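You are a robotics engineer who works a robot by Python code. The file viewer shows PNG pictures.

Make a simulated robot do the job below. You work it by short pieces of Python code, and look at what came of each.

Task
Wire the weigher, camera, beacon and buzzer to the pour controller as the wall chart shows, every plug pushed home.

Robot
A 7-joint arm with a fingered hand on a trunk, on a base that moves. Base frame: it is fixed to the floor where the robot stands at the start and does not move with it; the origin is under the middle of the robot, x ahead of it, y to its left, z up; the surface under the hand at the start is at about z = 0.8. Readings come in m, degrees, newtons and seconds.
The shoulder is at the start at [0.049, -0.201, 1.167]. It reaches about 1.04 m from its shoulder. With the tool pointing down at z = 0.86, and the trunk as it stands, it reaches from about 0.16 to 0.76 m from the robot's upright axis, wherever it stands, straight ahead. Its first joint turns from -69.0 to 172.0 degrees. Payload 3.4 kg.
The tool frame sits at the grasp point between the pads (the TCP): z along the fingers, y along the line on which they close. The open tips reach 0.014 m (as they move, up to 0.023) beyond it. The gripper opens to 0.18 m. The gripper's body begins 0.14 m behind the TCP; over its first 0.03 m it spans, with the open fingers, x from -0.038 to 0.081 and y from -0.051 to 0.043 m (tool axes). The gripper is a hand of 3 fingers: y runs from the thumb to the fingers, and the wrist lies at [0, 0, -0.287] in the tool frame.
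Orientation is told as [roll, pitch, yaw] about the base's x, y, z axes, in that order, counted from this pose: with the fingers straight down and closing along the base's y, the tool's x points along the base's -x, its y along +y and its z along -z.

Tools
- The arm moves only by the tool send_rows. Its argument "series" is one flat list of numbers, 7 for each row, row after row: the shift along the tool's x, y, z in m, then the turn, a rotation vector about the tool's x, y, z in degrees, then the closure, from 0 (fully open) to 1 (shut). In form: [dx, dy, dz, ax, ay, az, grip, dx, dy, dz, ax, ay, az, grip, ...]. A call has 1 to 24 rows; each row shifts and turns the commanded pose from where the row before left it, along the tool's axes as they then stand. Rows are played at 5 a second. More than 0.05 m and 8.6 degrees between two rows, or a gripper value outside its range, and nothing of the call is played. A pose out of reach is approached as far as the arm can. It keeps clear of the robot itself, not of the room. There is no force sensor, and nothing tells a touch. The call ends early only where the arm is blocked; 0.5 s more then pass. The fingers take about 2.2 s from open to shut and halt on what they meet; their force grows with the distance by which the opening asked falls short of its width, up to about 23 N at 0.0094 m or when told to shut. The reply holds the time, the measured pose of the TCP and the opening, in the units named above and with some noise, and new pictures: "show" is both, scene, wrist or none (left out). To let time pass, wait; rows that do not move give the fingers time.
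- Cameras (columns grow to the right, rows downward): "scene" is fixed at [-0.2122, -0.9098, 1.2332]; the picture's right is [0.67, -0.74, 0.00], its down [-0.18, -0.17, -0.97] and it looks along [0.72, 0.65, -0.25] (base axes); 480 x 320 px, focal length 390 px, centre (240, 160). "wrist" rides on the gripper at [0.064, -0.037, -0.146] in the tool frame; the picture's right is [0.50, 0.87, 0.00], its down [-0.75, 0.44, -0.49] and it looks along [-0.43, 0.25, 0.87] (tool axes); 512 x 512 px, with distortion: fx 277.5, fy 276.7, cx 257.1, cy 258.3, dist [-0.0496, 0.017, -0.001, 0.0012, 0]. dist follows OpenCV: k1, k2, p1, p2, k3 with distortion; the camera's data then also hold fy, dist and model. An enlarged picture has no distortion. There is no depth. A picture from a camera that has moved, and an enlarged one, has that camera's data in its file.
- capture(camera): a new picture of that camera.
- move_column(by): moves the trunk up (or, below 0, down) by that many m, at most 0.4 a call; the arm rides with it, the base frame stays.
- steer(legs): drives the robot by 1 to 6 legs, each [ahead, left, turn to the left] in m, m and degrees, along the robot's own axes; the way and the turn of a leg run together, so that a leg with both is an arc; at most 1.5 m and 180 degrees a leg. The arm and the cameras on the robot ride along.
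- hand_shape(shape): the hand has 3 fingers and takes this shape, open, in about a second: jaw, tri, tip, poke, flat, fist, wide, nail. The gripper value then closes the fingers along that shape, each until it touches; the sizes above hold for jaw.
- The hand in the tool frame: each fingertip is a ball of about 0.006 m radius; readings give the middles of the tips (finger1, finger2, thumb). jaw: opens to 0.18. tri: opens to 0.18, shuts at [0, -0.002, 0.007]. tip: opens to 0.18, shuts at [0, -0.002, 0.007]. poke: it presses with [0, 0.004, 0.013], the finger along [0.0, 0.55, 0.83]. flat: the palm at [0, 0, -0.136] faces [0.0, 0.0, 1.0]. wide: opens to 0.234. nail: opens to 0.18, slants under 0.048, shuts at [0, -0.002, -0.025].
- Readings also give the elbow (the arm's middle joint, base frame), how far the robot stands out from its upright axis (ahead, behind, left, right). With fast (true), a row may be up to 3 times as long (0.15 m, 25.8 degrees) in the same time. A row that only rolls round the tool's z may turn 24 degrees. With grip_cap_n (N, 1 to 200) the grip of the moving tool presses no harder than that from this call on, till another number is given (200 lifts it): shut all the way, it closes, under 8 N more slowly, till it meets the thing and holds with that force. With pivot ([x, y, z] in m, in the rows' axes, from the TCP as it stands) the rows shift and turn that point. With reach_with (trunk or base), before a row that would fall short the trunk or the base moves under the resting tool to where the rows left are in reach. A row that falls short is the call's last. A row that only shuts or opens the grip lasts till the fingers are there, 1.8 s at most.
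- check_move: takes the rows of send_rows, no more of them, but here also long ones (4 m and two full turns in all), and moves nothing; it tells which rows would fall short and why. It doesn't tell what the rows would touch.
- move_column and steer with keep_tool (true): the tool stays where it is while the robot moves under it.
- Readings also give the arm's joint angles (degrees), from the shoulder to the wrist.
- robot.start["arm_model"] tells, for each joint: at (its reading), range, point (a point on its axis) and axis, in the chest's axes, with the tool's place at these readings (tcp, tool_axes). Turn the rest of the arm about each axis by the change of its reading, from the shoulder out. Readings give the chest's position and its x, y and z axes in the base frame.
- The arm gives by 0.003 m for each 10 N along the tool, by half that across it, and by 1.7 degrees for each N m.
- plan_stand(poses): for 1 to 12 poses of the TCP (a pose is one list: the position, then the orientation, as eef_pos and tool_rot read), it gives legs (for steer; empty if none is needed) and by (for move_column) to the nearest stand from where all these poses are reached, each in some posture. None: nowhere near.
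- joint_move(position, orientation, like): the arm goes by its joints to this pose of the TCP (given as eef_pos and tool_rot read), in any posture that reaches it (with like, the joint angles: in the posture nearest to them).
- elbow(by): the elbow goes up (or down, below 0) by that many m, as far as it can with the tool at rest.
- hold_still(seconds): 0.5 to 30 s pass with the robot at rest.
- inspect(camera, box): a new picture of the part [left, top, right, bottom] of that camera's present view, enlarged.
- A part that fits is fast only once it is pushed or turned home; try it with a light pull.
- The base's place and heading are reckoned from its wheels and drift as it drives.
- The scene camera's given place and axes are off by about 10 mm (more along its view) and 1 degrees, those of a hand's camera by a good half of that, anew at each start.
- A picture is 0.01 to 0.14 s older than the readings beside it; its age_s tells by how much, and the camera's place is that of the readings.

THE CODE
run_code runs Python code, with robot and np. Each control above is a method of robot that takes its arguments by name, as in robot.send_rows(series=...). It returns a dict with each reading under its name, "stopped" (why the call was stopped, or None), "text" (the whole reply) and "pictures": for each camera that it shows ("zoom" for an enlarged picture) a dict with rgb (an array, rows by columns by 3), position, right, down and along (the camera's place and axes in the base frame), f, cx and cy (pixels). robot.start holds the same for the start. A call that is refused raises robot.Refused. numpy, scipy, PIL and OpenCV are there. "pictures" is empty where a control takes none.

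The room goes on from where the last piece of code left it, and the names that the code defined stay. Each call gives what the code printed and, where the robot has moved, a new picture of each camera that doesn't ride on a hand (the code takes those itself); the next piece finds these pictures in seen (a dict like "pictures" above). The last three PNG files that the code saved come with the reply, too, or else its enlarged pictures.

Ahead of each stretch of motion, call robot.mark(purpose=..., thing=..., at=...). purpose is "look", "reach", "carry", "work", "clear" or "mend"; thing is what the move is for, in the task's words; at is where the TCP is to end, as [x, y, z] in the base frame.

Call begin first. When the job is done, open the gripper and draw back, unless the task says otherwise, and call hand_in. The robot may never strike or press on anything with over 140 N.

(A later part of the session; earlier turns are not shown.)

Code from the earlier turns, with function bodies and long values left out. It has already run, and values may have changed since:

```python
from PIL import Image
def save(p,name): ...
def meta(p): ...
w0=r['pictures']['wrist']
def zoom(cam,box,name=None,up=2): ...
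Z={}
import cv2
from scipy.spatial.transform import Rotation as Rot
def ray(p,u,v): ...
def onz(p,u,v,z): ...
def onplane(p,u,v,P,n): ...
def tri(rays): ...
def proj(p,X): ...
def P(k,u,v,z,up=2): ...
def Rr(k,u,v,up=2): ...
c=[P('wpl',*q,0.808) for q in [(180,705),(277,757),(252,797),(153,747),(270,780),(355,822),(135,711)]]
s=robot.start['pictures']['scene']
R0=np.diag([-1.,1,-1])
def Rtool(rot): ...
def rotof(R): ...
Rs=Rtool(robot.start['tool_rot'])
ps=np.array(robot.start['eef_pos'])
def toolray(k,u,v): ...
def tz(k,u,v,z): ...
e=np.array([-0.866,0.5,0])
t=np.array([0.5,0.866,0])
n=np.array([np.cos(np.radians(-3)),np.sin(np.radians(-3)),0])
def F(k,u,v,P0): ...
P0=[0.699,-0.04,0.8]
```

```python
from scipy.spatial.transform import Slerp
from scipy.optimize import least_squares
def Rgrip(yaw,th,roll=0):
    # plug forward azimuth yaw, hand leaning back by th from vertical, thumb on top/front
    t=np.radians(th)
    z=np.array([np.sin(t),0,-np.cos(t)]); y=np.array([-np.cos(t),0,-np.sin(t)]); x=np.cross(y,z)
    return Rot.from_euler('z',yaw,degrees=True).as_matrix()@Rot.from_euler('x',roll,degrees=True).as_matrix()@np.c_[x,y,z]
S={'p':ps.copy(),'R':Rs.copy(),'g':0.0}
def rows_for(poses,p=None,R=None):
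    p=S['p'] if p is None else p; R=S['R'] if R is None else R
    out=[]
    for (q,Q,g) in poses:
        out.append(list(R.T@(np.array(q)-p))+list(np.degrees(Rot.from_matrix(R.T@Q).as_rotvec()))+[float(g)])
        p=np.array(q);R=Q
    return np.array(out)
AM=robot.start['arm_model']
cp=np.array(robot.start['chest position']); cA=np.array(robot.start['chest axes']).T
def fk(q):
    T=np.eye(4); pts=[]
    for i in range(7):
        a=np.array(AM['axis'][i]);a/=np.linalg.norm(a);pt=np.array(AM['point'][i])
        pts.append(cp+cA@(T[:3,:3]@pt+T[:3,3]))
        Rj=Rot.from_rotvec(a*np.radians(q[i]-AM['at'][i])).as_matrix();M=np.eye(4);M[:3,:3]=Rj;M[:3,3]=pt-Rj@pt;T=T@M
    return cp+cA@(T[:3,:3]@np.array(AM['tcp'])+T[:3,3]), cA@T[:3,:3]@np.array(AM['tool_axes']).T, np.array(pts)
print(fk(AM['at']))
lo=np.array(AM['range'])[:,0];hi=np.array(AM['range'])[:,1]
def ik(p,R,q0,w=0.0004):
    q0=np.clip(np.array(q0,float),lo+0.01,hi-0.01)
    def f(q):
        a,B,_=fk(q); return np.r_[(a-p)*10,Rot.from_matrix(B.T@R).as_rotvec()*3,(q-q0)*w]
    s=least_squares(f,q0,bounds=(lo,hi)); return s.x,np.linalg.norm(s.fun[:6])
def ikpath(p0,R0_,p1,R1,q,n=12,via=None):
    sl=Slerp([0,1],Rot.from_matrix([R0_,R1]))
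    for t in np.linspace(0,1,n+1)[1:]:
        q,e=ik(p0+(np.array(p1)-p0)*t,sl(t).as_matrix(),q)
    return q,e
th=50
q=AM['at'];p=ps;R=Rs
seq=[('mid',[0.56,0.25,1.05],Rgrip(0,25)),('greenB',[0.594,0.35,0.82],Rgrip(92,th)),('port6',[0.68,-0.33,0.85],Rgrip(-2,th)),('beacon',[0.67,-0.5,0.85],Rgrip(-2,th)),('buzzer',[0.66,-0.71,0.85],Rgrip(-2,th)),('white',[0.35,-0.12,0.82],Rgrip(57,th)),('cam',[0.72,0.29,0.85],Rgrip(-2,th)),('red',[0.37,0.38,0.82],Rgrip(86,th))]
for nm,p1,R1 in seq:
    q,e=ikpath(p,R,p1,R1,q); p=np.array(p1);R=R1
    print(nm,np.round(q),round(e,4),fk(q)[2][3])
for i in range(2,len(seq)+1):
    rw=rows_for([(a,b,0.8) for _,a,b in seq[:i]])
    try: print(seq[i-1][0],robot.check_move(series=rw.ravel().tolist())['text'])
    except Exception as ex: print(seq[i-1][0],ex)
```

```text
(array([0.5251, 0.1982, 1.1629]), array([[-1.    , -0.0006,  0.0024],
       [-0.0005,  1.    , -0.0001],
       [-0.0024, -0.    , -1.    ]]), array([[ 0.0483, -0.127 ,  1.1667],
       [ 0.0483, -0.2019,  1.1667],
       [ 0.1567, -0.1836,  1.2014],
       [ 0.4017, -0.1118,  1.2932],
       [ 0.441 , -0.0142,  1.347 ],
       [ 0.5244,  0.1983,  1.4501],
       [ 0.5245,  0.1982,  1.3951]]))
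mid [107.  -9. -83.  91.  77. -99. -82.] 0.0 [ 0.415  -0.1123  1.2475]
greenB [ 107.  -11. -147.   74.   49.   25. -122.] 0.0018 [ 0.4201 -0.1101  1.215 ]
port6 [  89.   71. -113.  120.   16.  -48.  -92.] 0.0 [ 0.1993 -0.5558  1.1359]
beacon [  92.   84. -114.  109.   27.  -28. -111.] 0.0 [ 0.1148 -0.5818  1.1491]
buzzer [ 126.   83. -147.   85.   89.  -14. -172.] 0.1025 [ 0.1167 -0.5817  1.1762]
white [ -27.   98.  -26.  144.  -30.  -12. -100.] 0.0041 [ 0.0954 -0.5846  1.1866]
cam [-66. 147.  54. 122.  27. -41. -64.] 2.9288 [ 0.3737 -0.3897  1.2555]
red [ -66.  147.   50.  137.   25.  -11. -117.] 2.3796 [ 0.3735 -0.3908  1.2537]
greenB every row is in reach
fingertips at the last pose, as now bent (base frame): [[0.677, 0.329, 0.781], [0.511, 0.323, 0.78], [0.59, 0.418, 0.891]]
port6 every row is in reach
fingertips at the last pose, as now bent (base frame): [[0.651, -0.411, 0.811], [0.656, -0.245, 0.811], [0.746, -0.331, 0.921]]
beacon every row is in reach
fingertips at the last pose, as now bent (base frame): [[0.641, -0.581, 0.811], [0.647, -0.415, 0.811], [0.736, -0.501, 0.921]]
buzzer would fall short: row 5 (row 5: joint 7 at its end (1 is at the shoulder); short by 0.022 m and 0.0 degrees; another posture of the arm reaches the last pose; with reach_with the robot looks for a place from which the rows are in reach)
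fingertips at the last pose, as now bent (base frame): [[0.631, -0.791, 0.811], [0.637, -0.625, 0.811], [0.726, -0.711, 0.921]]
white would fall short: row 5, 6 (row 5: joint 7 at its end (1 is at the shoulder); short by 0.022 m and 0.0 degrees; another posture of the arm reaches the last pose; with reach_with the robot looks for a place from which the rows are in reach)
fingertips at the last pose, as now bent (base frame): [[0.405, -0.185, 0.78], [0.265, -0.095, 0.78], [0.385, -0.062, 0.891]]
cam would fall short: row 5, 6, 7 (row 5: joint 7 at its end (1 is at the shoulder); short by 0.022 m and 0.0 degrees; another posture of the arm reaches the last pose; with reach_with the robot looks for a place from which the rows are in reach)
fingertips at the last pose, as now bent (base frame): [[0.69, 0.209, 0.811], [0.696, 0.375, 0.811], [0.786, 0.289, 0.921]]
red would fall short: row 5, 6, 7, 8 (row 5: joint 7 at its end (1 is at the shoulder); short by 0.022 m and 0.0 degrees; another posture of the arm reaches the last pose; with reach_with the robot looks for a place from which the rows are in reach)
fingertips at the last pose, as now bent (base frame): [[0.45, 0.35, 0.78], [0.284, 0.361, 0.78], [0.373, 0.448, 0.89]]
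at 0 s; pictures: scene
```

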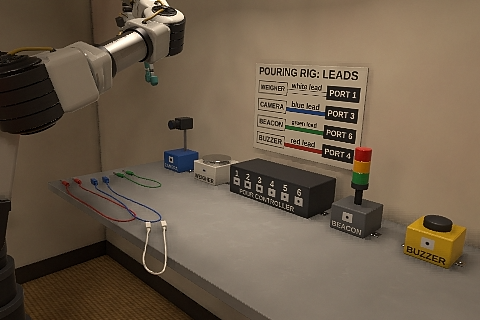

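```python
def family(p,R,dz=0,n=14):
    rng=np.random.default_rng(0); sols=[]
    for i in range(n):
        q0=np.array([rng.uniform(0,130),rng.uniform(0,100),rng.uniform(-140,-20),80,rng.uniform(-100,100),-50,rng.uniform(-150,0)])
        q,e=ik(np.array(p)-[0,0,dz],R,q0,w=0.00005)
        if e<0.003: sols.append((fk(q)[2][3]+[0,0,dz],q))
    sols.sort(key=lambda s:s[0][2])
    return sols
import time;t0=time.time()
for nm,p1,R1 in seq[1:]:
    print(nm)
    for el,q in family(p1,R1,0,10): print('   ',np.round(el,2),np.round(q))
print(time.time()-t0)
```

```text
greenB
    [ 0.29 -0.04  0.91] [ 44. -23. -28.  72.  41. -84. 132.]
    [ 0.4  -0.17  1.02] [ 72.  -1. -80.  53. -74.  48. -57.]
    [ 0.41 -0.17  1.05] [ 78.   0. -93.  54. -60.  42. -60.]
    [ 0.42 -0.17  1.07] [  82.    0. -102.   55.  -49.   38.  -64.]
    [ 0.42 -0.17  1.08] [  83.    0. -105.   56.  -44.   36.  -66.]
    [ 0.43 -0.17  1.1 ] [  88.   -0. -114.   58.  -30.   32.  -72.]
    [ 0.43 -0.17  1.1 ] [  88.   -1. -115.   58.  -29.   32.  -72.]
    [ 0.43 -0.17  1.12] [  91.   -1. -121.   60.  -18.   29.  -78.]
    [ 0.43 -0.14  1.17] [ 100.   -5. -137.   68.   18.   24. -101.]
    [ 0.43 -0.14  1.18] [ 102.   -7. -140.   69.   26.   23. -107.]
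port6
    [ 0.16 -0.53  1.  ] [  34.   62.  -47.  120.   20.  -60. -119.]
    [ 0.17 -0.54  1.02] [  37.   64.  -51.  120.   20.  -59. -117.]
    [ 0.17 -0.55  1.04] [  45.   67.  -61.  120.   19.  -57. -111.]
    [ 0.18 -0.55  1.06] [  51.   69.  -68.  120.   19.  -55. -108.]
    [ 0.18 -0.55  1.09] [  63.   71.  -83.  120.   18.  -53. -103.]
    [ 0.19 -0.56  1.1 ] [ 72.  71. -93. 120.  17. -51. -99.]
    [ 0.2  -0.56  1.13] [  88.   71. -112.  120.   16.  -49.  -93.]
    [ 0.21 -0.55  1.16] [  98.   70. -124.  119.   14.  -47.  -88.]
    [ 0.21 -0.55  1.16] [ 100.   69. -127.  119.   14.  -46.  -86.]
    [ 0.23 -0.54  1.21] [ 116.   65. -147.  119.   10.  -42.  -75.]
beacon
    [ 0.1  -0.58  1.1 ] [  25.   80.  -40.  110.   34.  -35. -126.]
    [ 0.1  -0.58  1.1 ] [  30.   82.  -46.  110.   34.  -34. -124.]
    [ 0.1  -0.58  1.11] [  35.   82.  -52.  110.   33.  -33. -122.]
    [ 0.11 -0.58  1.12] [  47.   84.  -65.  109.   32.  -32. -120.]
    [ 0.11 -0.58  1.13] [  65.   84.  -85.  109.   30.  -30. -116.]
    [ 0.11 -0.58  1.14] [  70.   84.  -91.  109.   29.  -29. -115.]
    [ 0.11 -0.58  1.14] [  83.   84. -104.  109.   28.  -28. -113.]
    [ 0.11 -0.58  1.15] [  93.   84. -115.  109.   27.  -28. -111.]
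    [ 0.12 -0.58  1.15] [  99.   84. -122.  109.   26.  -27. -110.]
    [ 0.13 -0.58  1.17] [ 107.   82. -119.   93. -112.   25.   29.]
buzzer
    [ 0.11 -0.58  1.12] [ 50.  82. -65.  61. -45.  27. -51.]
    [ 0.11 -0.58  1.12] [ 50.  82. -66.  61. -45.  27. -51.]
    [ 0.11 -0.58  1.12] [ 53.  83. -70.  61. -44.  26. -51.]
    [ 0.12 -0.58  1.13] [ 69.  83. -89.  62. -37.  24. -55.]
    [ 0.12 -0.58  1.13] [ 69.  83. -89.  62. -37.  24. -55.]
    [ 0.12 -0.58  1.14] [  86.   83. -110.   63.  -29.   22.  -59.]
    [ 0.14 -0.58  1.2 ] [-46. 103.   7.  73.  19.  13. -94.]
white
    [ 0.07 -0.59  1.15] [  93.   91. -124.  138. -109.   17.  -12.]
    [ 0.07 -0.59  1.15] [  93.   91. -124.  138. -109.   17.  -12.]
    [ 0.07 -0.59  1.15] [  75.   91. -106.  139. -109.   17.  -11.]
    [ 0.07 -0.59  1.15] [  71.   91. -102.  139. -109.   17.  -11.]
    [ 0.07 -0.59  1.15] [  35.   91.  -66.  139. -110.   16.  -10.]
    [ 0.1  -0.58  1.19] [ -28.   99.  -25.  144.  -31.  -12. -100.]
    [ 0.1  -0.58  1.19] [ -28.   99.  -25.  144.  -31.  -12. -100.]
    [ 0.1  -0.58  1.19] [ -28.   99.  -25.  144.  -31.  -12. -100.]
    [ 0.1  -0.58  1.19] [ -28.   99.  -25.  144.  -31.  -12. -100.]
    [ 0.14 -0.57  1.22] [-36. 106. -15. 140. -58. -12. -65.]
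cam
    [ 0.34 -0.02  0.98] [  62.  -23.  -76.   56.    1.  -82. -102.]
    [ 0.34 -0.02  0.98] [  62.  -23.  -76.   56.    1.  -82. -102.]
    [ 0.34 -0.02  0.98] [  62.  -23.  -76.   56.    1.  -82. -102.]
    [ 0.34 -0.02  0.98] [  62.  -23.  -76.   56.    1.  -82. -102.]
    [ 0.35 -0.03  1.  ] [ 66. -21. -83.  58.   8. -82. -97.]
    [ 0.36 -0.04  1.02] [ 70. -20. -88.  59.  13. -82. -93.]
    [ 0.37 -0.04  1.02] [ 71. -20. -89.  60.  15. -81. -92.]
    [ 0.38 -0.05  1.04] [ 74. -19. -94.  61.  20. -81. -89.]
    [ 0.39 -0.05  1.09] [  85.  -19. -108.   64.   35.  -77.  -79.]
    [ 0.4  -0.04  1.14] [  93.  -21. -119.   66.   46.  -71.  -71.]
red
    [ 0.36 -0.2   0.94] [  59.    4.  -90.  113.   37.  -53. -156.]
    [ 0.38 -0.19  0.97] [  64.    4.  -81.   96. -123.   49.    2.]
    [ 0.39 -0.2   0.99] [  69.    5.  -99.  113.   36.  -46. -146.]
    [ 0.4  -0.19  1.  ] [  69.    4.  -86.   96. -121.   44.    7.]
    [ 0.42 -0.19  1.06] [  80.    3.  -96.   96. -118.   36.   15.]
    [ 0.43 -0.17  1.11] [  88.    1. -103.   96. -117.   29.   23.]
    [ 0.43 -0.17  1.11] [  88.    0. -104.   96. -117.   29.   23.]
    [ 0.43 -0.17  1.13] [  91.   -1. -107.   96. -117.   26.   27.]
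    [ 0.43 -0.17  1.14] [  95.   -1. -123.  109.   16.  -24. -103.]
    [ 0.43 -0.16  1.16] [  97.   -2. -125.  108.   13.  -23.  -97.]
19.88837194442749
at 0 s; pictures: none, as the robot has not moved
```

```python
AX=[np.array(a)/np.linalg.norm(a) for a in AM['axis']];PT=[np.array(a) for a in AM['point']];AT=np.array(AM['at'])
KK=[np.array([[0,-a[2],a[1]],[a[2],0,-a[0]],[-a[1],a[0],0]]) for a in AX]
TC=np.array(AM['tcp']);TA=np.array(AM['tool_axes']).T
def fkj(q):
    R=cA.copy();t=cp.copy();ax=[];pts=[]
    for i in range(7):
        ax.append(R@AX[i]);pts.append(R@PT[i]+t)
        a=np.radians(q[i]-AT[i]);Rj=np.eye(3)+np.sin(a)*KK[i]+(1-np.cos(a))*KK[i]@KK[i]
        t=t+R@(PT[i]-Rj@PT[i]);R=R@Rj
    p=R@TC+t;ax=np.array(ax);pts=np.array(pts)
    J=np.r_[np.cross(ax,p-pts).T,ax.T*0.3]
    return p,R@TA,pts,J
mid=(lo+hi)/2
def ik2(p,R,q,it=60,zel=1.15):
    q=np.array(q,float)
    for k in range(it):
        a,B,pts,J=fkj(q)
        E=R@B.T; e=np.r_[p-a,0.3*Rot.from_matrix(E).as_rotvec()]
        Jp=J.T@np.linalg.inv(J@J.T+1e-4*np.eye(6))
        g=-0.3*((q-mid)/((hi-lo)/2))**7
        dq=Jp@e+(np.eye(7)-np.linalg.pinv(J)@J)@g*(k<it-10)
        dq*=min(1,0.25/np.abs(dq).max())
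        q=np.clip(q+np.degrees(dq),lo,hi)
    a,B,pts,J=fkj(q)
    return q,np.linalg.norm(a-p)+0.3*Rot.from_matrix(R@B.T).magnitude(),pts,np.linalg.svd(J)[1][-1]
keys=lambda th:[('green',[0.594,0.35,0.82],Rgrip(92,th)),('blue',[0.44,0.33,0.82],Rgrip(82,th)),('red',[0.37,0.38,0.82],Rgrip(86,th)),('white',[0.35,-0.12,0.82],Rgrip(57,th)),('cam',[0.72,0.29,0.85],Rgrip(-2,th)),('port6',[0.68,-0.33,0.85],Rgrip(-2,th)),('beacon',[0.67,-0.5,0.85],Rgrip(-2,th)),('buzzer',[0.66,-0.71,0.85],Rgrip(-2,th))]
for off in [(0,0,0),(0,0,-0.15),(-0.08,0,-0.15),(0,0,0.2)]:
    print('offset',off)
    for nm,p1,R1 in keys(48):
        q,e,pts,sv=ik2(np.array(p1)-off,R1,[70,30,-80,100,30,-60,-110])
        print('  ',nm,np.round(q),round(e,3),np.round(pts[3]+off,2),round(sv,3))
```

```text
offset (0, 0, 0)
   green [  77.    1.  -85.   76.   90.  -45. -172.] 0.177 [ 0.41 -0.18  1.05] 0.071
   blue [  89.    9. -115.  111.   35.  -29. -127.] 0.0 [ 0.43 -0.23  1.11] 0.088
   red [  86.    2. -113.  111.   33.  -35. -126.] 0.0 [ 0.43 -0.18  1.09] 0.095
   white [   4.   94.  -56.  144.    1.  -19. -134.] 0.115 [ 0.07 -0.59  1.17] 0.031
   cam [ 79. -19. -98.  61.  28. -79. -86.] 0.0 [ 0.39 -0.05  1.06] 0.101
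   port6 [  61.   70.  -79.  120.   23.  -55. -107.] 0.0 [ 0.19 -0.55  1.08] 0.104
   beacon [  61.   84.  -78.  109.   36.  -33. -122.] 0.0 [ 0.11 -0.58  1.13] 0.063
   buzzer [  58.   84.  -67.   81.   91.  -28. -172.] 0.061 [ 0.11 -0.58  1.13] 0.048
offset (0, 0, -0.15)
   green [  85.    2.  -74.   82.   90.  -57. -172.] 0.134 [ 0.43 -0.18  0.95] 0.087
   blue [ 108.   10. -108.  119.   57.  -30. -130.] 0.0 [ 0.43 -0.24  1.09] 0.069
   red [ 105.    2. -104.  119.   53.  -35. -126.] 0.0 [ 0.43 -0.19  1.07] 0.078
   white [ 117.  131. -111.  144.   94.  -52. -172.] 0.551 [-0.16 -0.51  0.92] 0.091
   cam [100. -18. -99.  69.  49. -83. -86.] 0.0 [ 0.4  -0.06  1.04] 0.103
   port6 [  80.   72.  -76.  127.   44.  -67. -116.] 0.0 [ 0.19 -0.56  0.99] 0.115
   beacon [  76.   87.  -71.  115.   59.  -50. -139.] 0.0 [ 0.1  -0.58  1.01] 0.089
   buzzer [  76.   87.  -65.   84.   90.  -47. -172.] 0.05 [ 0.1  -0.58  1.01] 0.078
offset (-0.08, 0, -0.15)
   green [  84.   -8.  -63.   56.   91.  -66. -172.] 0.229 [ 0.34 -0.12  0.96] 0.064
   blue [ 115.    7. -114.  107.   78.  -19. -148.] 0.0 [ 0.34 -0.22  1.13] 0.038
   red [ 114.    1. -112.  109.   68.  -21. -137.] 0.0 [ 0.34 -0.18  1.13] 0.047
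   white [  71.   93.  -70.  144.   78.  -40. -168.] 0.206 [-0.02 -0.59  1.02] 0.067
   cam [  98.  -23. -100.   43.   52.  -71.  -99.] 0.051 [ 0.31 -0.02  1.02] 0.053
   port6 [  87.   63.  -82.  112.   47.  -63. -121.] 0.0 [ 0.17 -0.53  0.99] 0.115
   beacon [  90.   75.  -84.  101.   62.  -50. -142.] 0.0 [ 0.1  -0.57  1.01] 0.09
   buzzer [  87.   73.  -72.   67.   89.  -50. -172.] 0.076 [ 0.11 -0.56  1.01] 0.07
offset (0, 0, 0.2)
   green [  62.  -16. -107.   16.  -33.   43.  -96.] 0.0 [ 0.34 -0.07  1.16] 0.026
   blue [  67.    5. -121.   86.   14.  -17. -125.] 0.0 [ 0.38 -0.21  1.17] 0.096
   red [  64.   -1. -120.   87.   15.  -22. -128.] 0.0 [ 0.37 -0.17  1.15] 0.098
   white [  17.   71.  -79.  116.  -45.   -7. -100.] 0.0 [ 0.09 -0.55  1.22] 0.028
   cam [  59.  -23. -111.   23.   20.  -54.  -82.] 0.186 [ 0.32 -0.02  1.15] 0.022
   port6 [ 42.  58. -78.  96.  -3. -39. -93.] 0.0 [ 0.19 -0.51  1.18] 0.09
   beacon [ 38.  68. -74.  83.  -2. -16. -92.] 0.0 [ 0.15 -0.55  1.23] 0.049
   buzzer [  49.   65.  -89.   45.   13.   19. -101.] 0.0 [ 0.18 -0.54  1.23] 0.051
at 0 s; pictures: none, as the robot has not moved
```

```python
import pickle
def mosaic(cam,box,tile,F):
    l,t,r_,b=box; tw,thh=(tile,tile) if cam=='wrist' else (tile,tile*2/3)
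    nx=max(1,int(np.ceil((r_-l-tw)/(tw*0.9)))+1); ny=max(1,int(np.ceil((b-t-thh)/(thh*0.9)))+1)
    zs=[]
    for y in np.linspace(t,max(t,b-thh),ny):
        for x in np.linspace(l,max(l,r_-tw),nx):
            zs.append(robot.inspect(camera=cam,box=[int(round(x)),int(round(y)),int(round(x+tw)),int(round(y+thh))])['pictures']['zoom'])
    x0=min(-z['cx']/z['f'] for z in zs);x1=max((z['rgb'].shape[1]-z['cx'])/z['f'] for z in zs)
    y0=min(-z['cy']/z['f'] for z in zs);y1=max((z['rgb'].shape[0]-z['cy'])/z['f'] for z in zs)
    W=int((x1-x0)*F);H=int((y1-y0)*F);cx=-x0*F;cy=-y0*F
    acc=np.zeros((H,W,3),np.float32);ww=np.zeros((H,W),np.float32)
    for z in zs:
        s=F/z['f'];h,w=z['rgb'].shape[:2]
        # pixel-centre convention: continuous coordinate = index+0.5
        M=np.array([[s,0,cx+(0.5-z['cx'])*s-0.5],[0,s,cy+(0.5-z['cy'])*s-0.5]])
        wt=np.outer(np.minimum(np.arange(h)+1,h-np.arange(h)),np.minimum(np.arange(w)+1,w-np.arange(w))).astype(np.float32)
        wt=cv2.warpAffine(wt,M,(W,H)); im=cv2.warpAffine(z['rgb'].astype(np.float32),M,(W,H),flags=cv2.INTER_CUBIC,borderMode=cv2.BORDER_REPLICATE)
        acc+=im*wt[...,None];ww+=wt
    out={k:np.array(np.mean([z[k] for z in zs],0)) for k in('position','right','down','along')}
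    out['spread']=np.std([z['position'] for z in zs],0)
    out.update(rgb=np.clip(acc/np.maximum(ww,1e-3)[...,None],0,255).astype(np.uint8),f=F,cx=cx-0.5,cy=cy-0.5,cam=cam)
    return out
t0=time.time()
V={}
V['w0']=mosaic('wrist',[0,0,512,400],128,1110.); print(time.time()-t0,V['w0']['rgb'].shape,V['w0']['spread'])
V['s0']=mosaic('scene',[40,105,480,290],80,2340.); print(time.time()-t0,V['s0']['rgb'].shape)
r=robot.capture(camera='wrist');print(r['text'],meta(r['pictures']['wrist']))
save(V['w0'],'z1.png');save(V['s0'],'z2.png')
```

```text
38.44987416267395 (1672, 2124, 3) [0. 0. 0.]
69.34385585784912 (1112, 2640, 3)
taken {'position': [0.4655, 0.1608, 1.3063], 'right': [-0.5015, 0.8652, 0.003], 'down': [0.7539, 0.4352, 0.4922], 'along': [0.4246, 0.2491, -0.8705], 'f': 277.5, 'cx': 257.1, 'cy': 258.3, 'fy': 276.7, 'dist': [-0.0496, 0.017, -0.001, 0.0012, 0.0], 'model': 'radial', 'age_s': 0.029}
at 0 s; pictures: none, as the robot has not moved
```

View /workdir/runs/start0/z1.png

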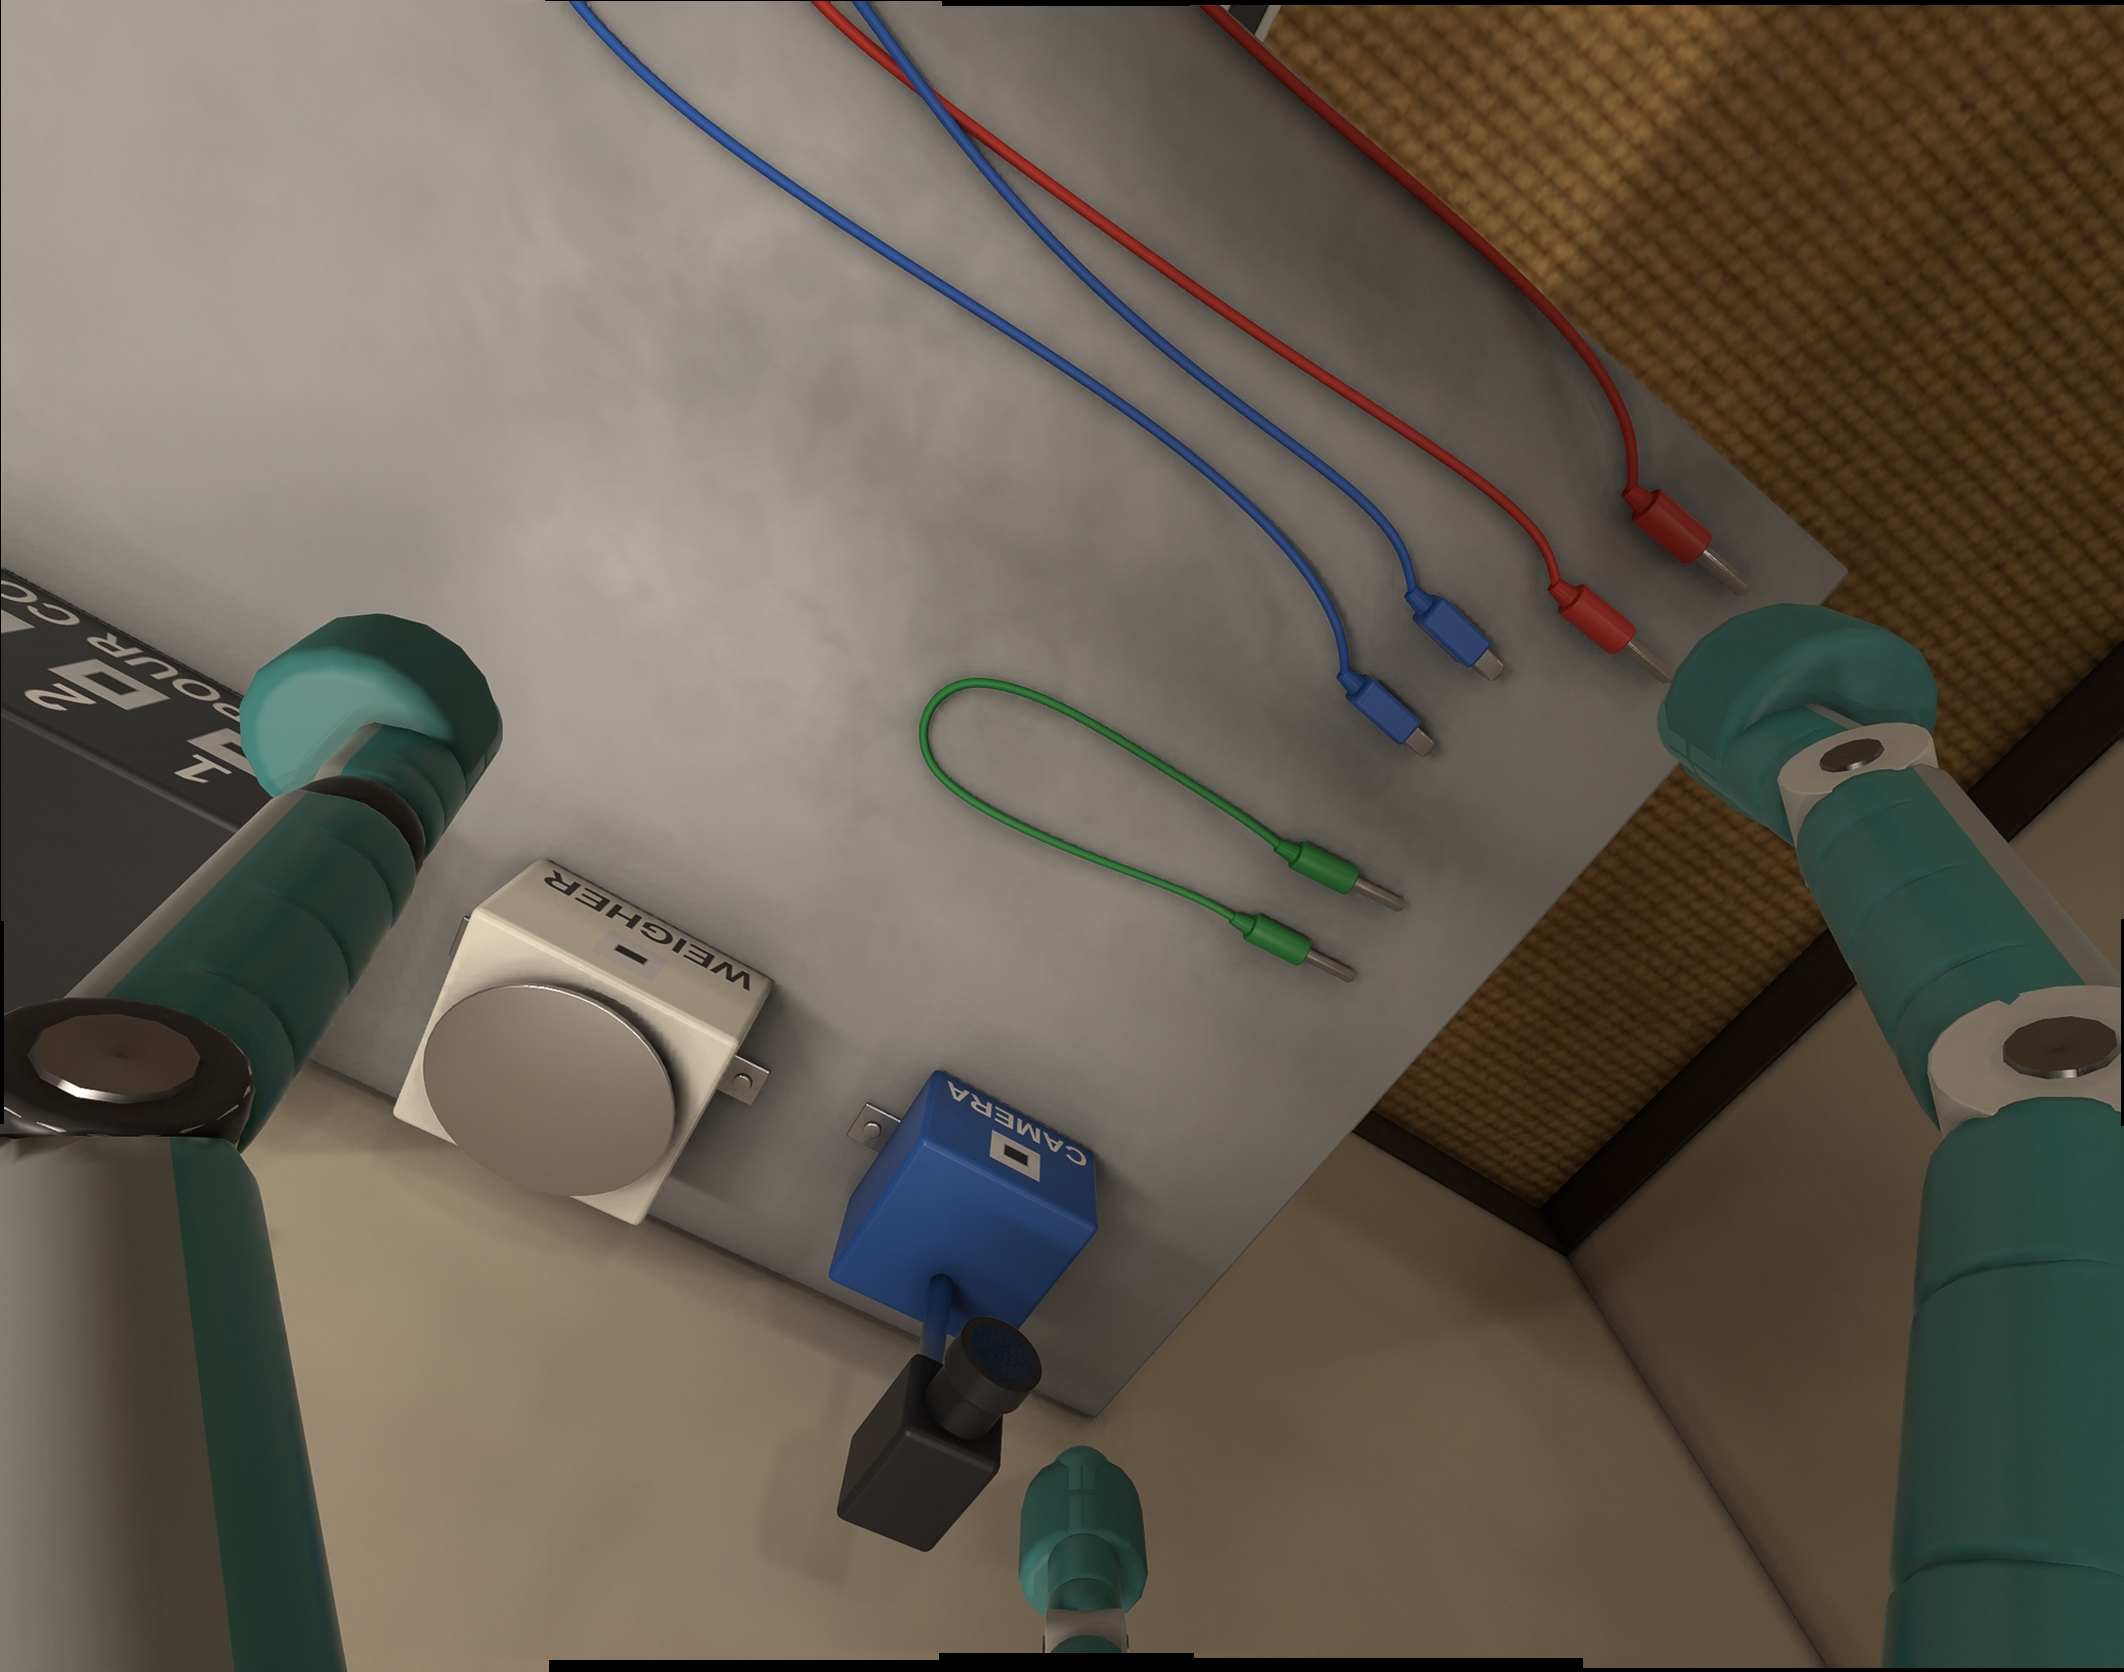

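View /workdir/runs/start0/z2.png

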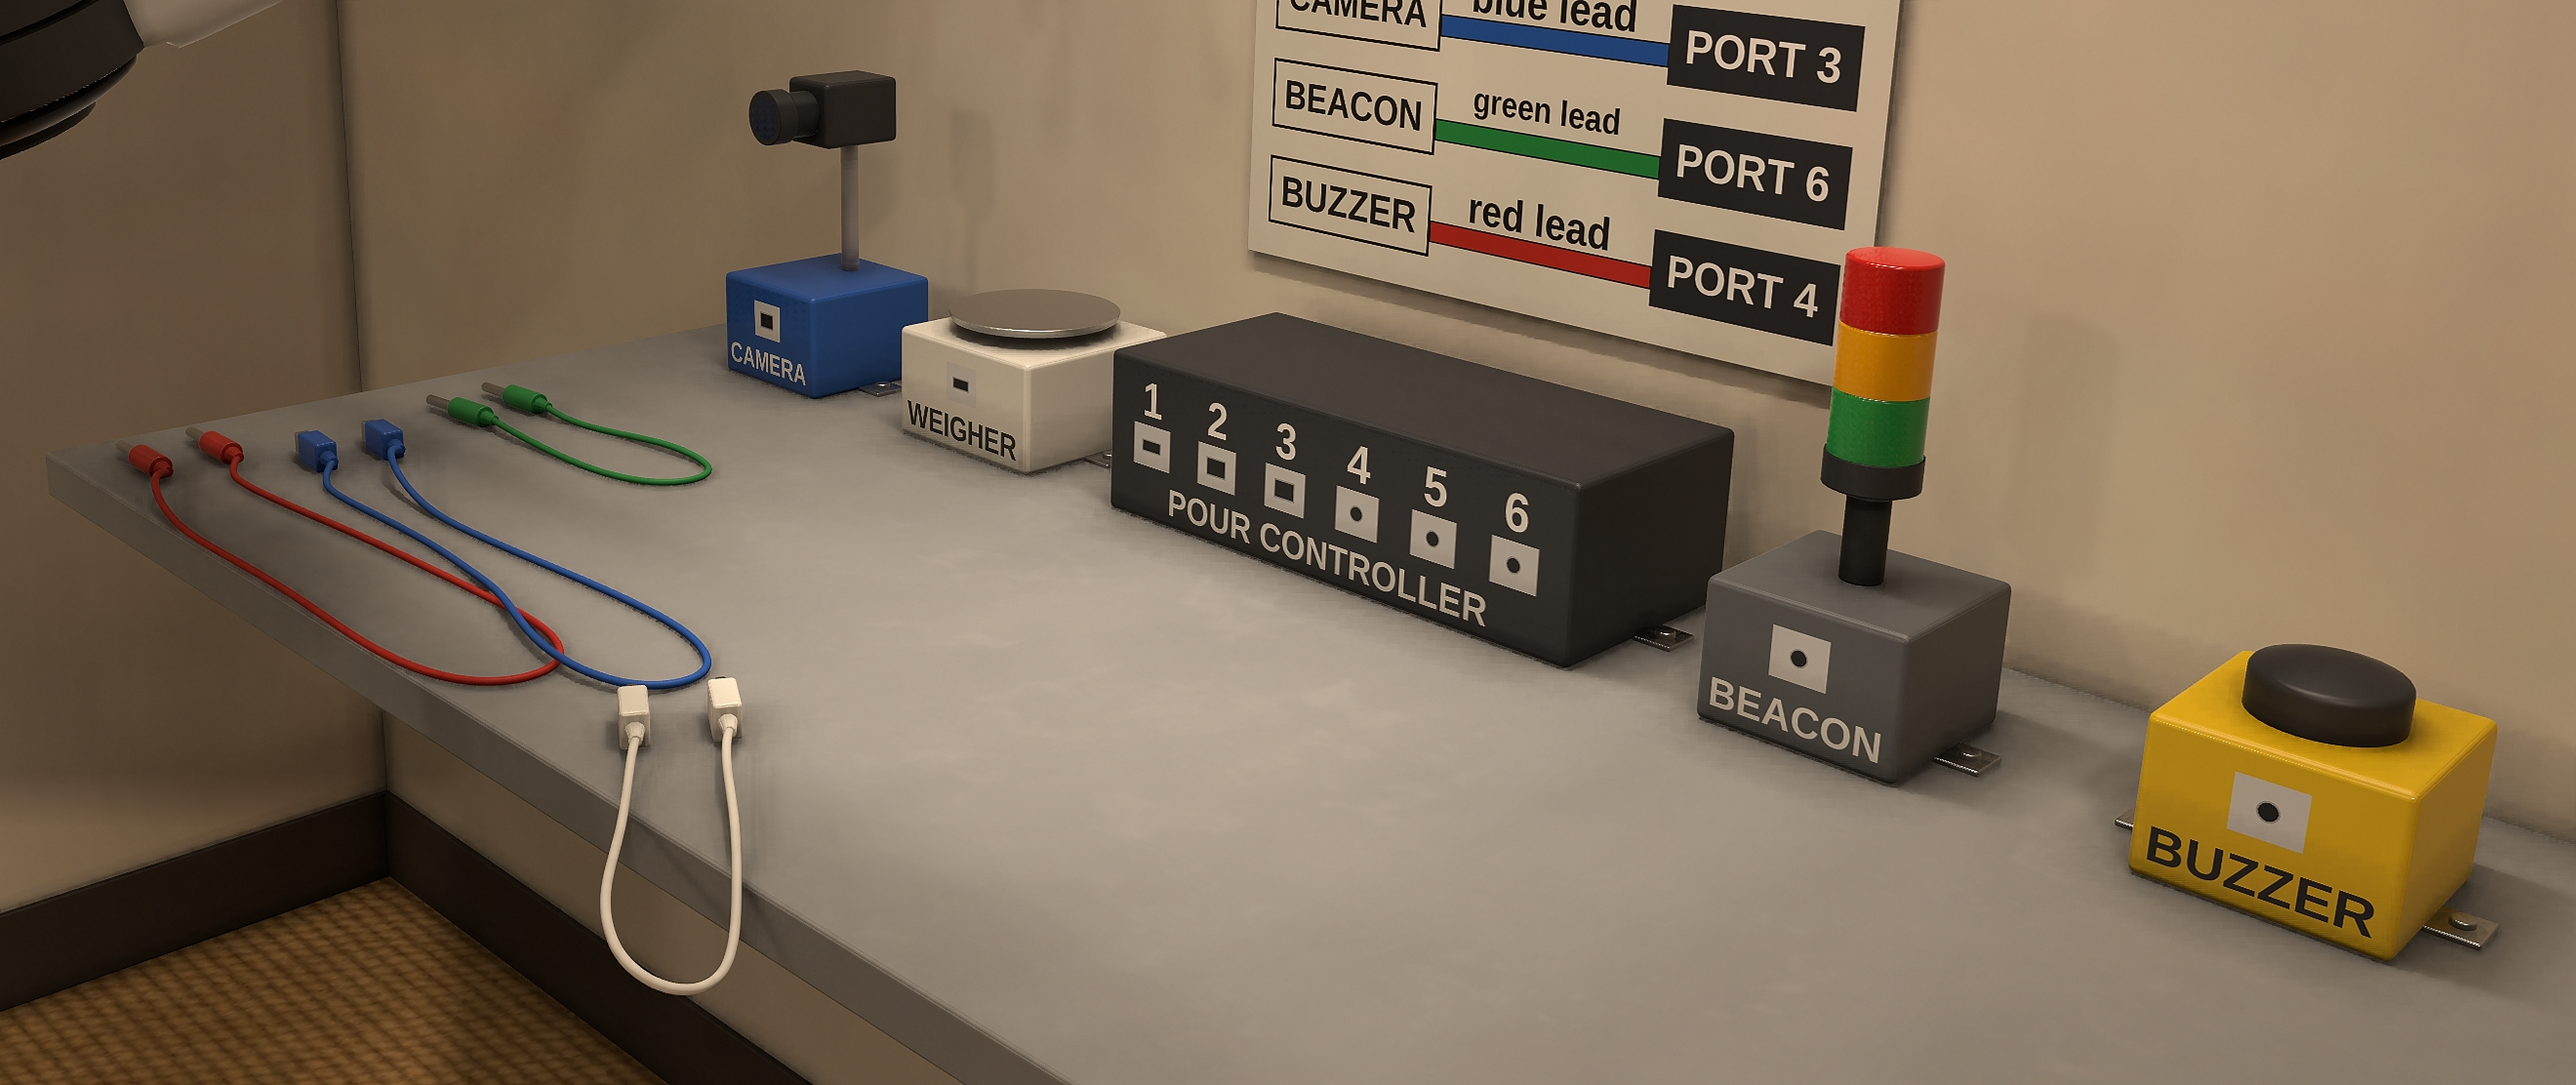

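```python
from scipy.interpolate import CubicSpline
from scipy.spatial.transform import RotationSpline
LOG=[]
def path(wps,v=0.035,w=7.0,nmin=2,ease=True):
    """smooth path from the commanded pose through wps [(p,R,g)], peak step v (m) / w (deg) a row"""
    Ps=np.array([S['p']]+[np.array(a,float) for a,_,_ in wps]);Rq=Rot.from_matrix([S['R']]+[b for _,b,_ in wps]);G=np.array([S['g']]+[c for _,_,c in wps])
    seg=np.maximum(np.linalg.norm(np.diff(Ps,axis=0),axis=1)/v,np.degrees((Rq[:-1].inv()*Rq[1:]).magnitude())/w)+1e-6
    T=np.r_[0,np.cumsum(seg)]
    if len(wps)>1:
        from scipy.interpolate import PchipInterpolator
        fp=PchipInterpolator(T,Ps);fr=RotationSpline(T,Rq)
    else:
        fp=lambda t:Ps[0]+np.outer(t/T[-1],Ps[1]-Ps[0]);fr=Slerp(T,Rq)
    n=max(nmin,int(np.ceil(T[-1]+(2 if ease else 0))))
    while True:
        vel=np.minimum(np.minimum(np.arange(n)+1,n-np.arange(n))/3.,1) if ease else np.ones(n)
        t=np.minimum(np.cumsum(vel)/vel.sum()*T[-1],T[-1])
        poses=list(zip(fp(t),fr(t).as_matrix(),np.interp(t,T,G)))
        rw=rows_for(poses)
        if np.linalg.norm(rw[:,:3],axis=1).max()<0.049 and np.linalg.norm(rw[:,3:6],axis=1).max()<8.5: return poses
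        n+=1
def report(r):
    global last
    last=r;LOG.append({k:v for k,v in r.items() if k!='pictures'})
    Rm=Rtool(r['tool_rot']);dp=(np.array(r['eef_pos'])-S['p'])*1000
    print('t',r['clock'],'pos',r['eef_pos'],'err mm',np.round(dp,1),'rot err',np.round(np.degrees(Rot.from_matrix(Rm@S['R'].T).as_rotvec()),2),'w',r['gripper_width'],'stopped',r['stopped'])
    print('  tips',r['fingertips'],'q',r['joint angles'],'elbow',r['elbow'],'chest',r['chest position'])
def play(poses,**kw):
    k=int(np.ceil(len(poses)/24));m=int(np.ceil(len(poses)/k))
    for i in range(0,len(poses),m):
        ch=poses[i:i+m];r=robot.send_rows(series=rows_for(ch).ravel().tolist(),**kw)
        S['p']=np.array(ch[-1][0]);S['R']=ch[-1][1];S['g']=float(ch[-1][2])
        report(r)
        if r['stopped'] or 'short' in r['text']:
            print('!!',r['text']);return r
    return r
def check(poses):
    step=int(np.ceil(len(poses)/24));ch=poses[::-1][::step][::-1]
    t=robot.check_move(series=rows_for(ch).ravel().tolist())['text'];return t.split('\n')[0]
TH=50
pre=np.array([0.594,0.30,0.885])
poses=path([([0.56,0.23,1.03],Rgrip(0,25),0.35),(pre,Rgrip(92,TH),0.85)],w=8)
print(len(poses),check(poses))
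POS=poses
robot.mark(purpose='reach',thing='green lead, first plug',at=[0.594,0.345,0.81])
h=len(poses)//2+1
r=play(poses[:h],show='wrist'); print(r['text'])
save(r['pictures']['wrist'],'w1.png')
```

```text
26 every row is in reach
t 4.1 pos [0.5619, 0.236, 1.0192] err mm [-1.1  1.6  2.1] rot err [ 0.02  0.04 -0.06] w 0.1094 stopped None
  tips [[0.053, 0.0295, 0.0073], [-0.0526, 0.03, 0.0076], [0.0004, -0.0609, 0.0074]] q [116.6, -2.9, -95.8, 100.5, 82.4, -81.9, -83.3] elbow [0.4079, -0.1513, 1.2965] chest [0.0347, -0.0007, 1.166]
clock: 4.1
eef_pos: [0.5619, 0.236, 1.0192]
tool_rot: [-26.8, -0.3, 98.3]
gripper_width: 0.1094
shape: jaw
fingertips: [[0.053, 0.0295, 0.0073], [-0.0526, 0.03, 0.0076], [0.0004, -0.0609, 0.0074]]
joint angles: [116.6, -2.9, -95.8, 100.5, 82.4, -81.9, -83.3]
elbow: [0.4079, -0.1513, 1.2965]
joints allow a turn about the tool's z of: [270.0, -80.0]
trunk travel left (down, up): [-0.275, 0.267]
robot x, y, heading: [-0.0025, -0.0001, 0.1]
stands out: [0.628, 0.255, 0.306, 0.264]
chest position: [0.0347, -0.0007, 1.166]
chest axes: [[0.9948, 0.0001, -0.1015], [0.0, 1.0, 0.001], [0.1015, -0.001, 0.9948]]
at 4 s; pictures: scene, w1.png
```

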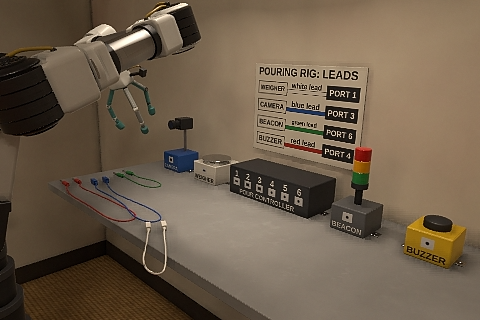

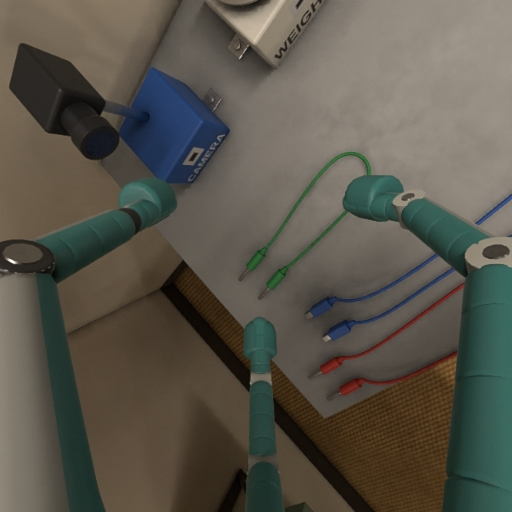

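```python
def snap(name,box=[60,0,420,430],tile=128,F=1110.):
    m=mosaic('wrist',box,tile,F); m['tp']=np.array(last['eef_pos']); m['cmd']=(S['p'].copy(),S['R'].copy()); m['tips']=np.array(last['fingertips']); V[name]=m; return m
def show(im,name,box=None,up=1,q=None):
    im=im['rgb'] if isinstance(im,dict) else im
    if box is not None: im=im[box[1]:box[3],box[0]:box[2]]
    im=cv2.resize(im,None,fx=up,fy=up,interpolation=cv2.INTER_CUBIC if up>=1 else cv2.INTER_AREA)
    Image.fromarray(im).save(name)
m=snap('w1');print(m['rgb'].shape);save(m,'m1.png')
zoom('scene',[85,65,190,135],'z1.png')
```

```text
(1789, 1499, 3)
at 4 s; pictures: m1.png, z1.png
```

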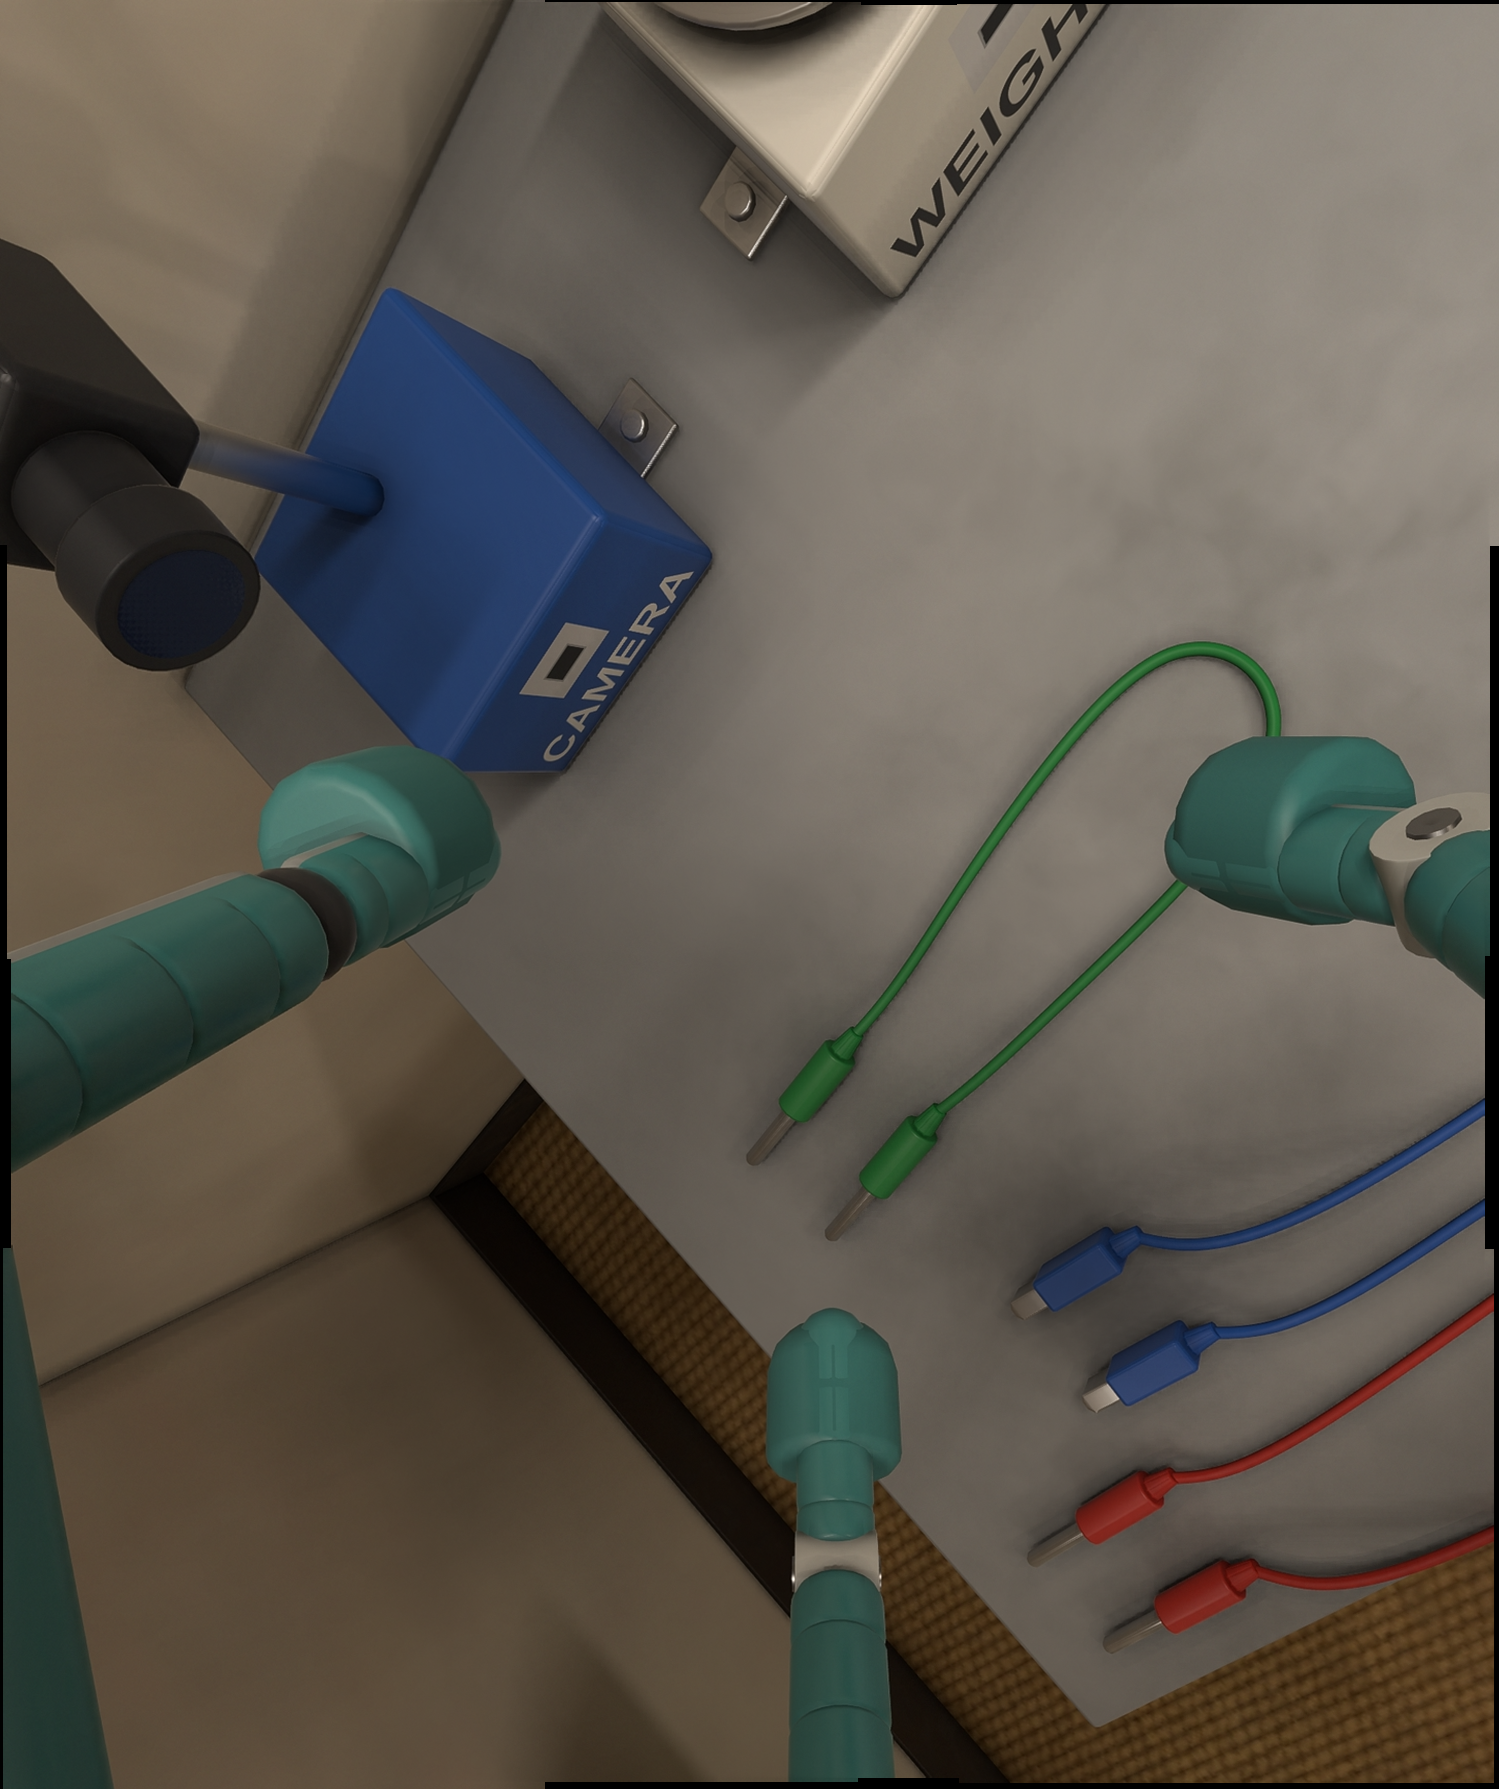

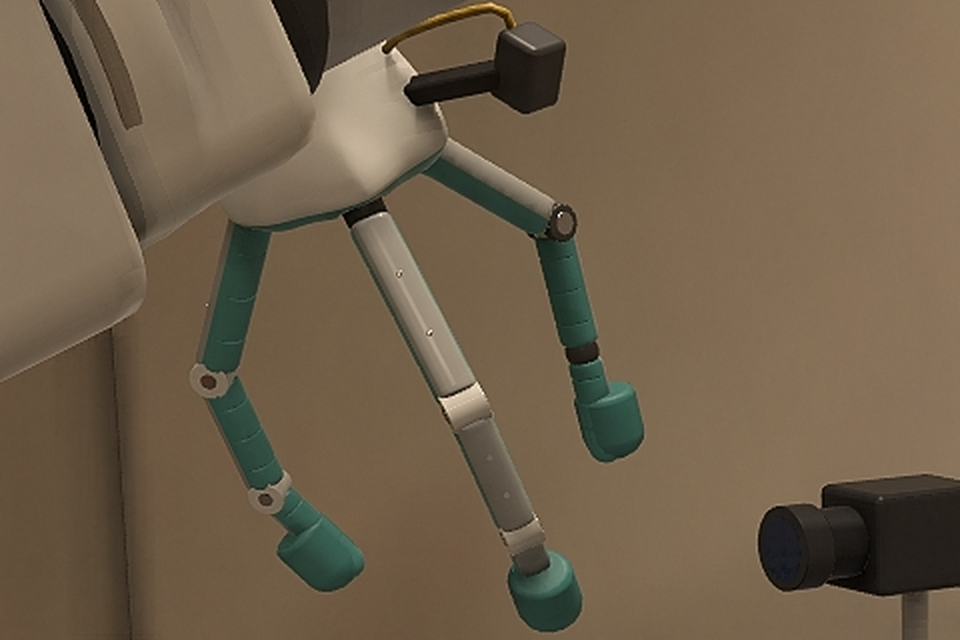

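```python
print(last['eef_pos'])
poses=path([(pre,Rgrip(92,TH),0.85)],w=8); print(len(poses),check(poses))
r=play(poses)
m=snap('w2',[60,0,440,420]);print(m['rgb'].shape);save(m,'m1.png')
Z['h2']=zoom('scene',[85,115,175,175],'z1.png')
```

```text
[0.5619, 0.236, 1.0192]
13 would fall short: row 11, 12, 13 (row 11: joint 7 at its end (1 is at the shoulder); short by 0.007 m and 4.0 degrees; another posture of the arm reaches the last pose; with reach_with the robot looks for a place from which the rows are in reach)
t 7.3 pos [0.5919, 0.2913, 0.904] err mm [-2.1 -8.7 19. ] rot err [ -2.47   2.17 -11.45] w 0.0361 stopped None
  tips [[0.0204, 0.0118, 0.0075], [-0.0194, 0.012, 0.0066], [0.0, -0.0242, 0.007]] q [103.5, 11.0, -109.7, 98.1, 90.8, -23.8, -171.5] elbow [0.4317, -0.2416, 1.208] chest [0.0342, -0.002, 1.1688]
!! clock: 7.3
eef_pos: [0.5919, 0.2913, 0.904]
tool_rot: [-47.4, -2.0, 170.5]
gripper_width: 0.0361
shape: jaw
fingertips: [[0.0204, 0.0118, 0.0075], [-0.0194, 0.012, 0.0066], [0.0, -0.0242, 0.007]]
joint angles: [103.5, 11.0, -109.7, 98.1, 90.8, -23.8, -171.5]
elbow: [0.4317, -0.2416, 1.208]
out of reach, approached as far as the arm can: row 11 (row 11: joint 7 at its end (1 is at the shoulder); short by 0.007 m and 4.0 degrees)
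joints allow a turn about the tool's z of: [360.0, 0.0]
trunk travel left (down, up): [-0.275, 0.267]
robot x, y, heading: [-0.0025, -0.0001, 0.1]
stands out: [0.665, 0.255, 0.321, 0.315]
chest position: [0.0342, -0.002, 1.1688]
chest axes: [[0.9949, 0.0002, -0.1007], [0.0, 1.0, 0.0019], [0.1007, -0.0019, 0.9949]]
(1747, 1580, 3)
at 7 s; pictures: scene, m1.png, z1.png
```

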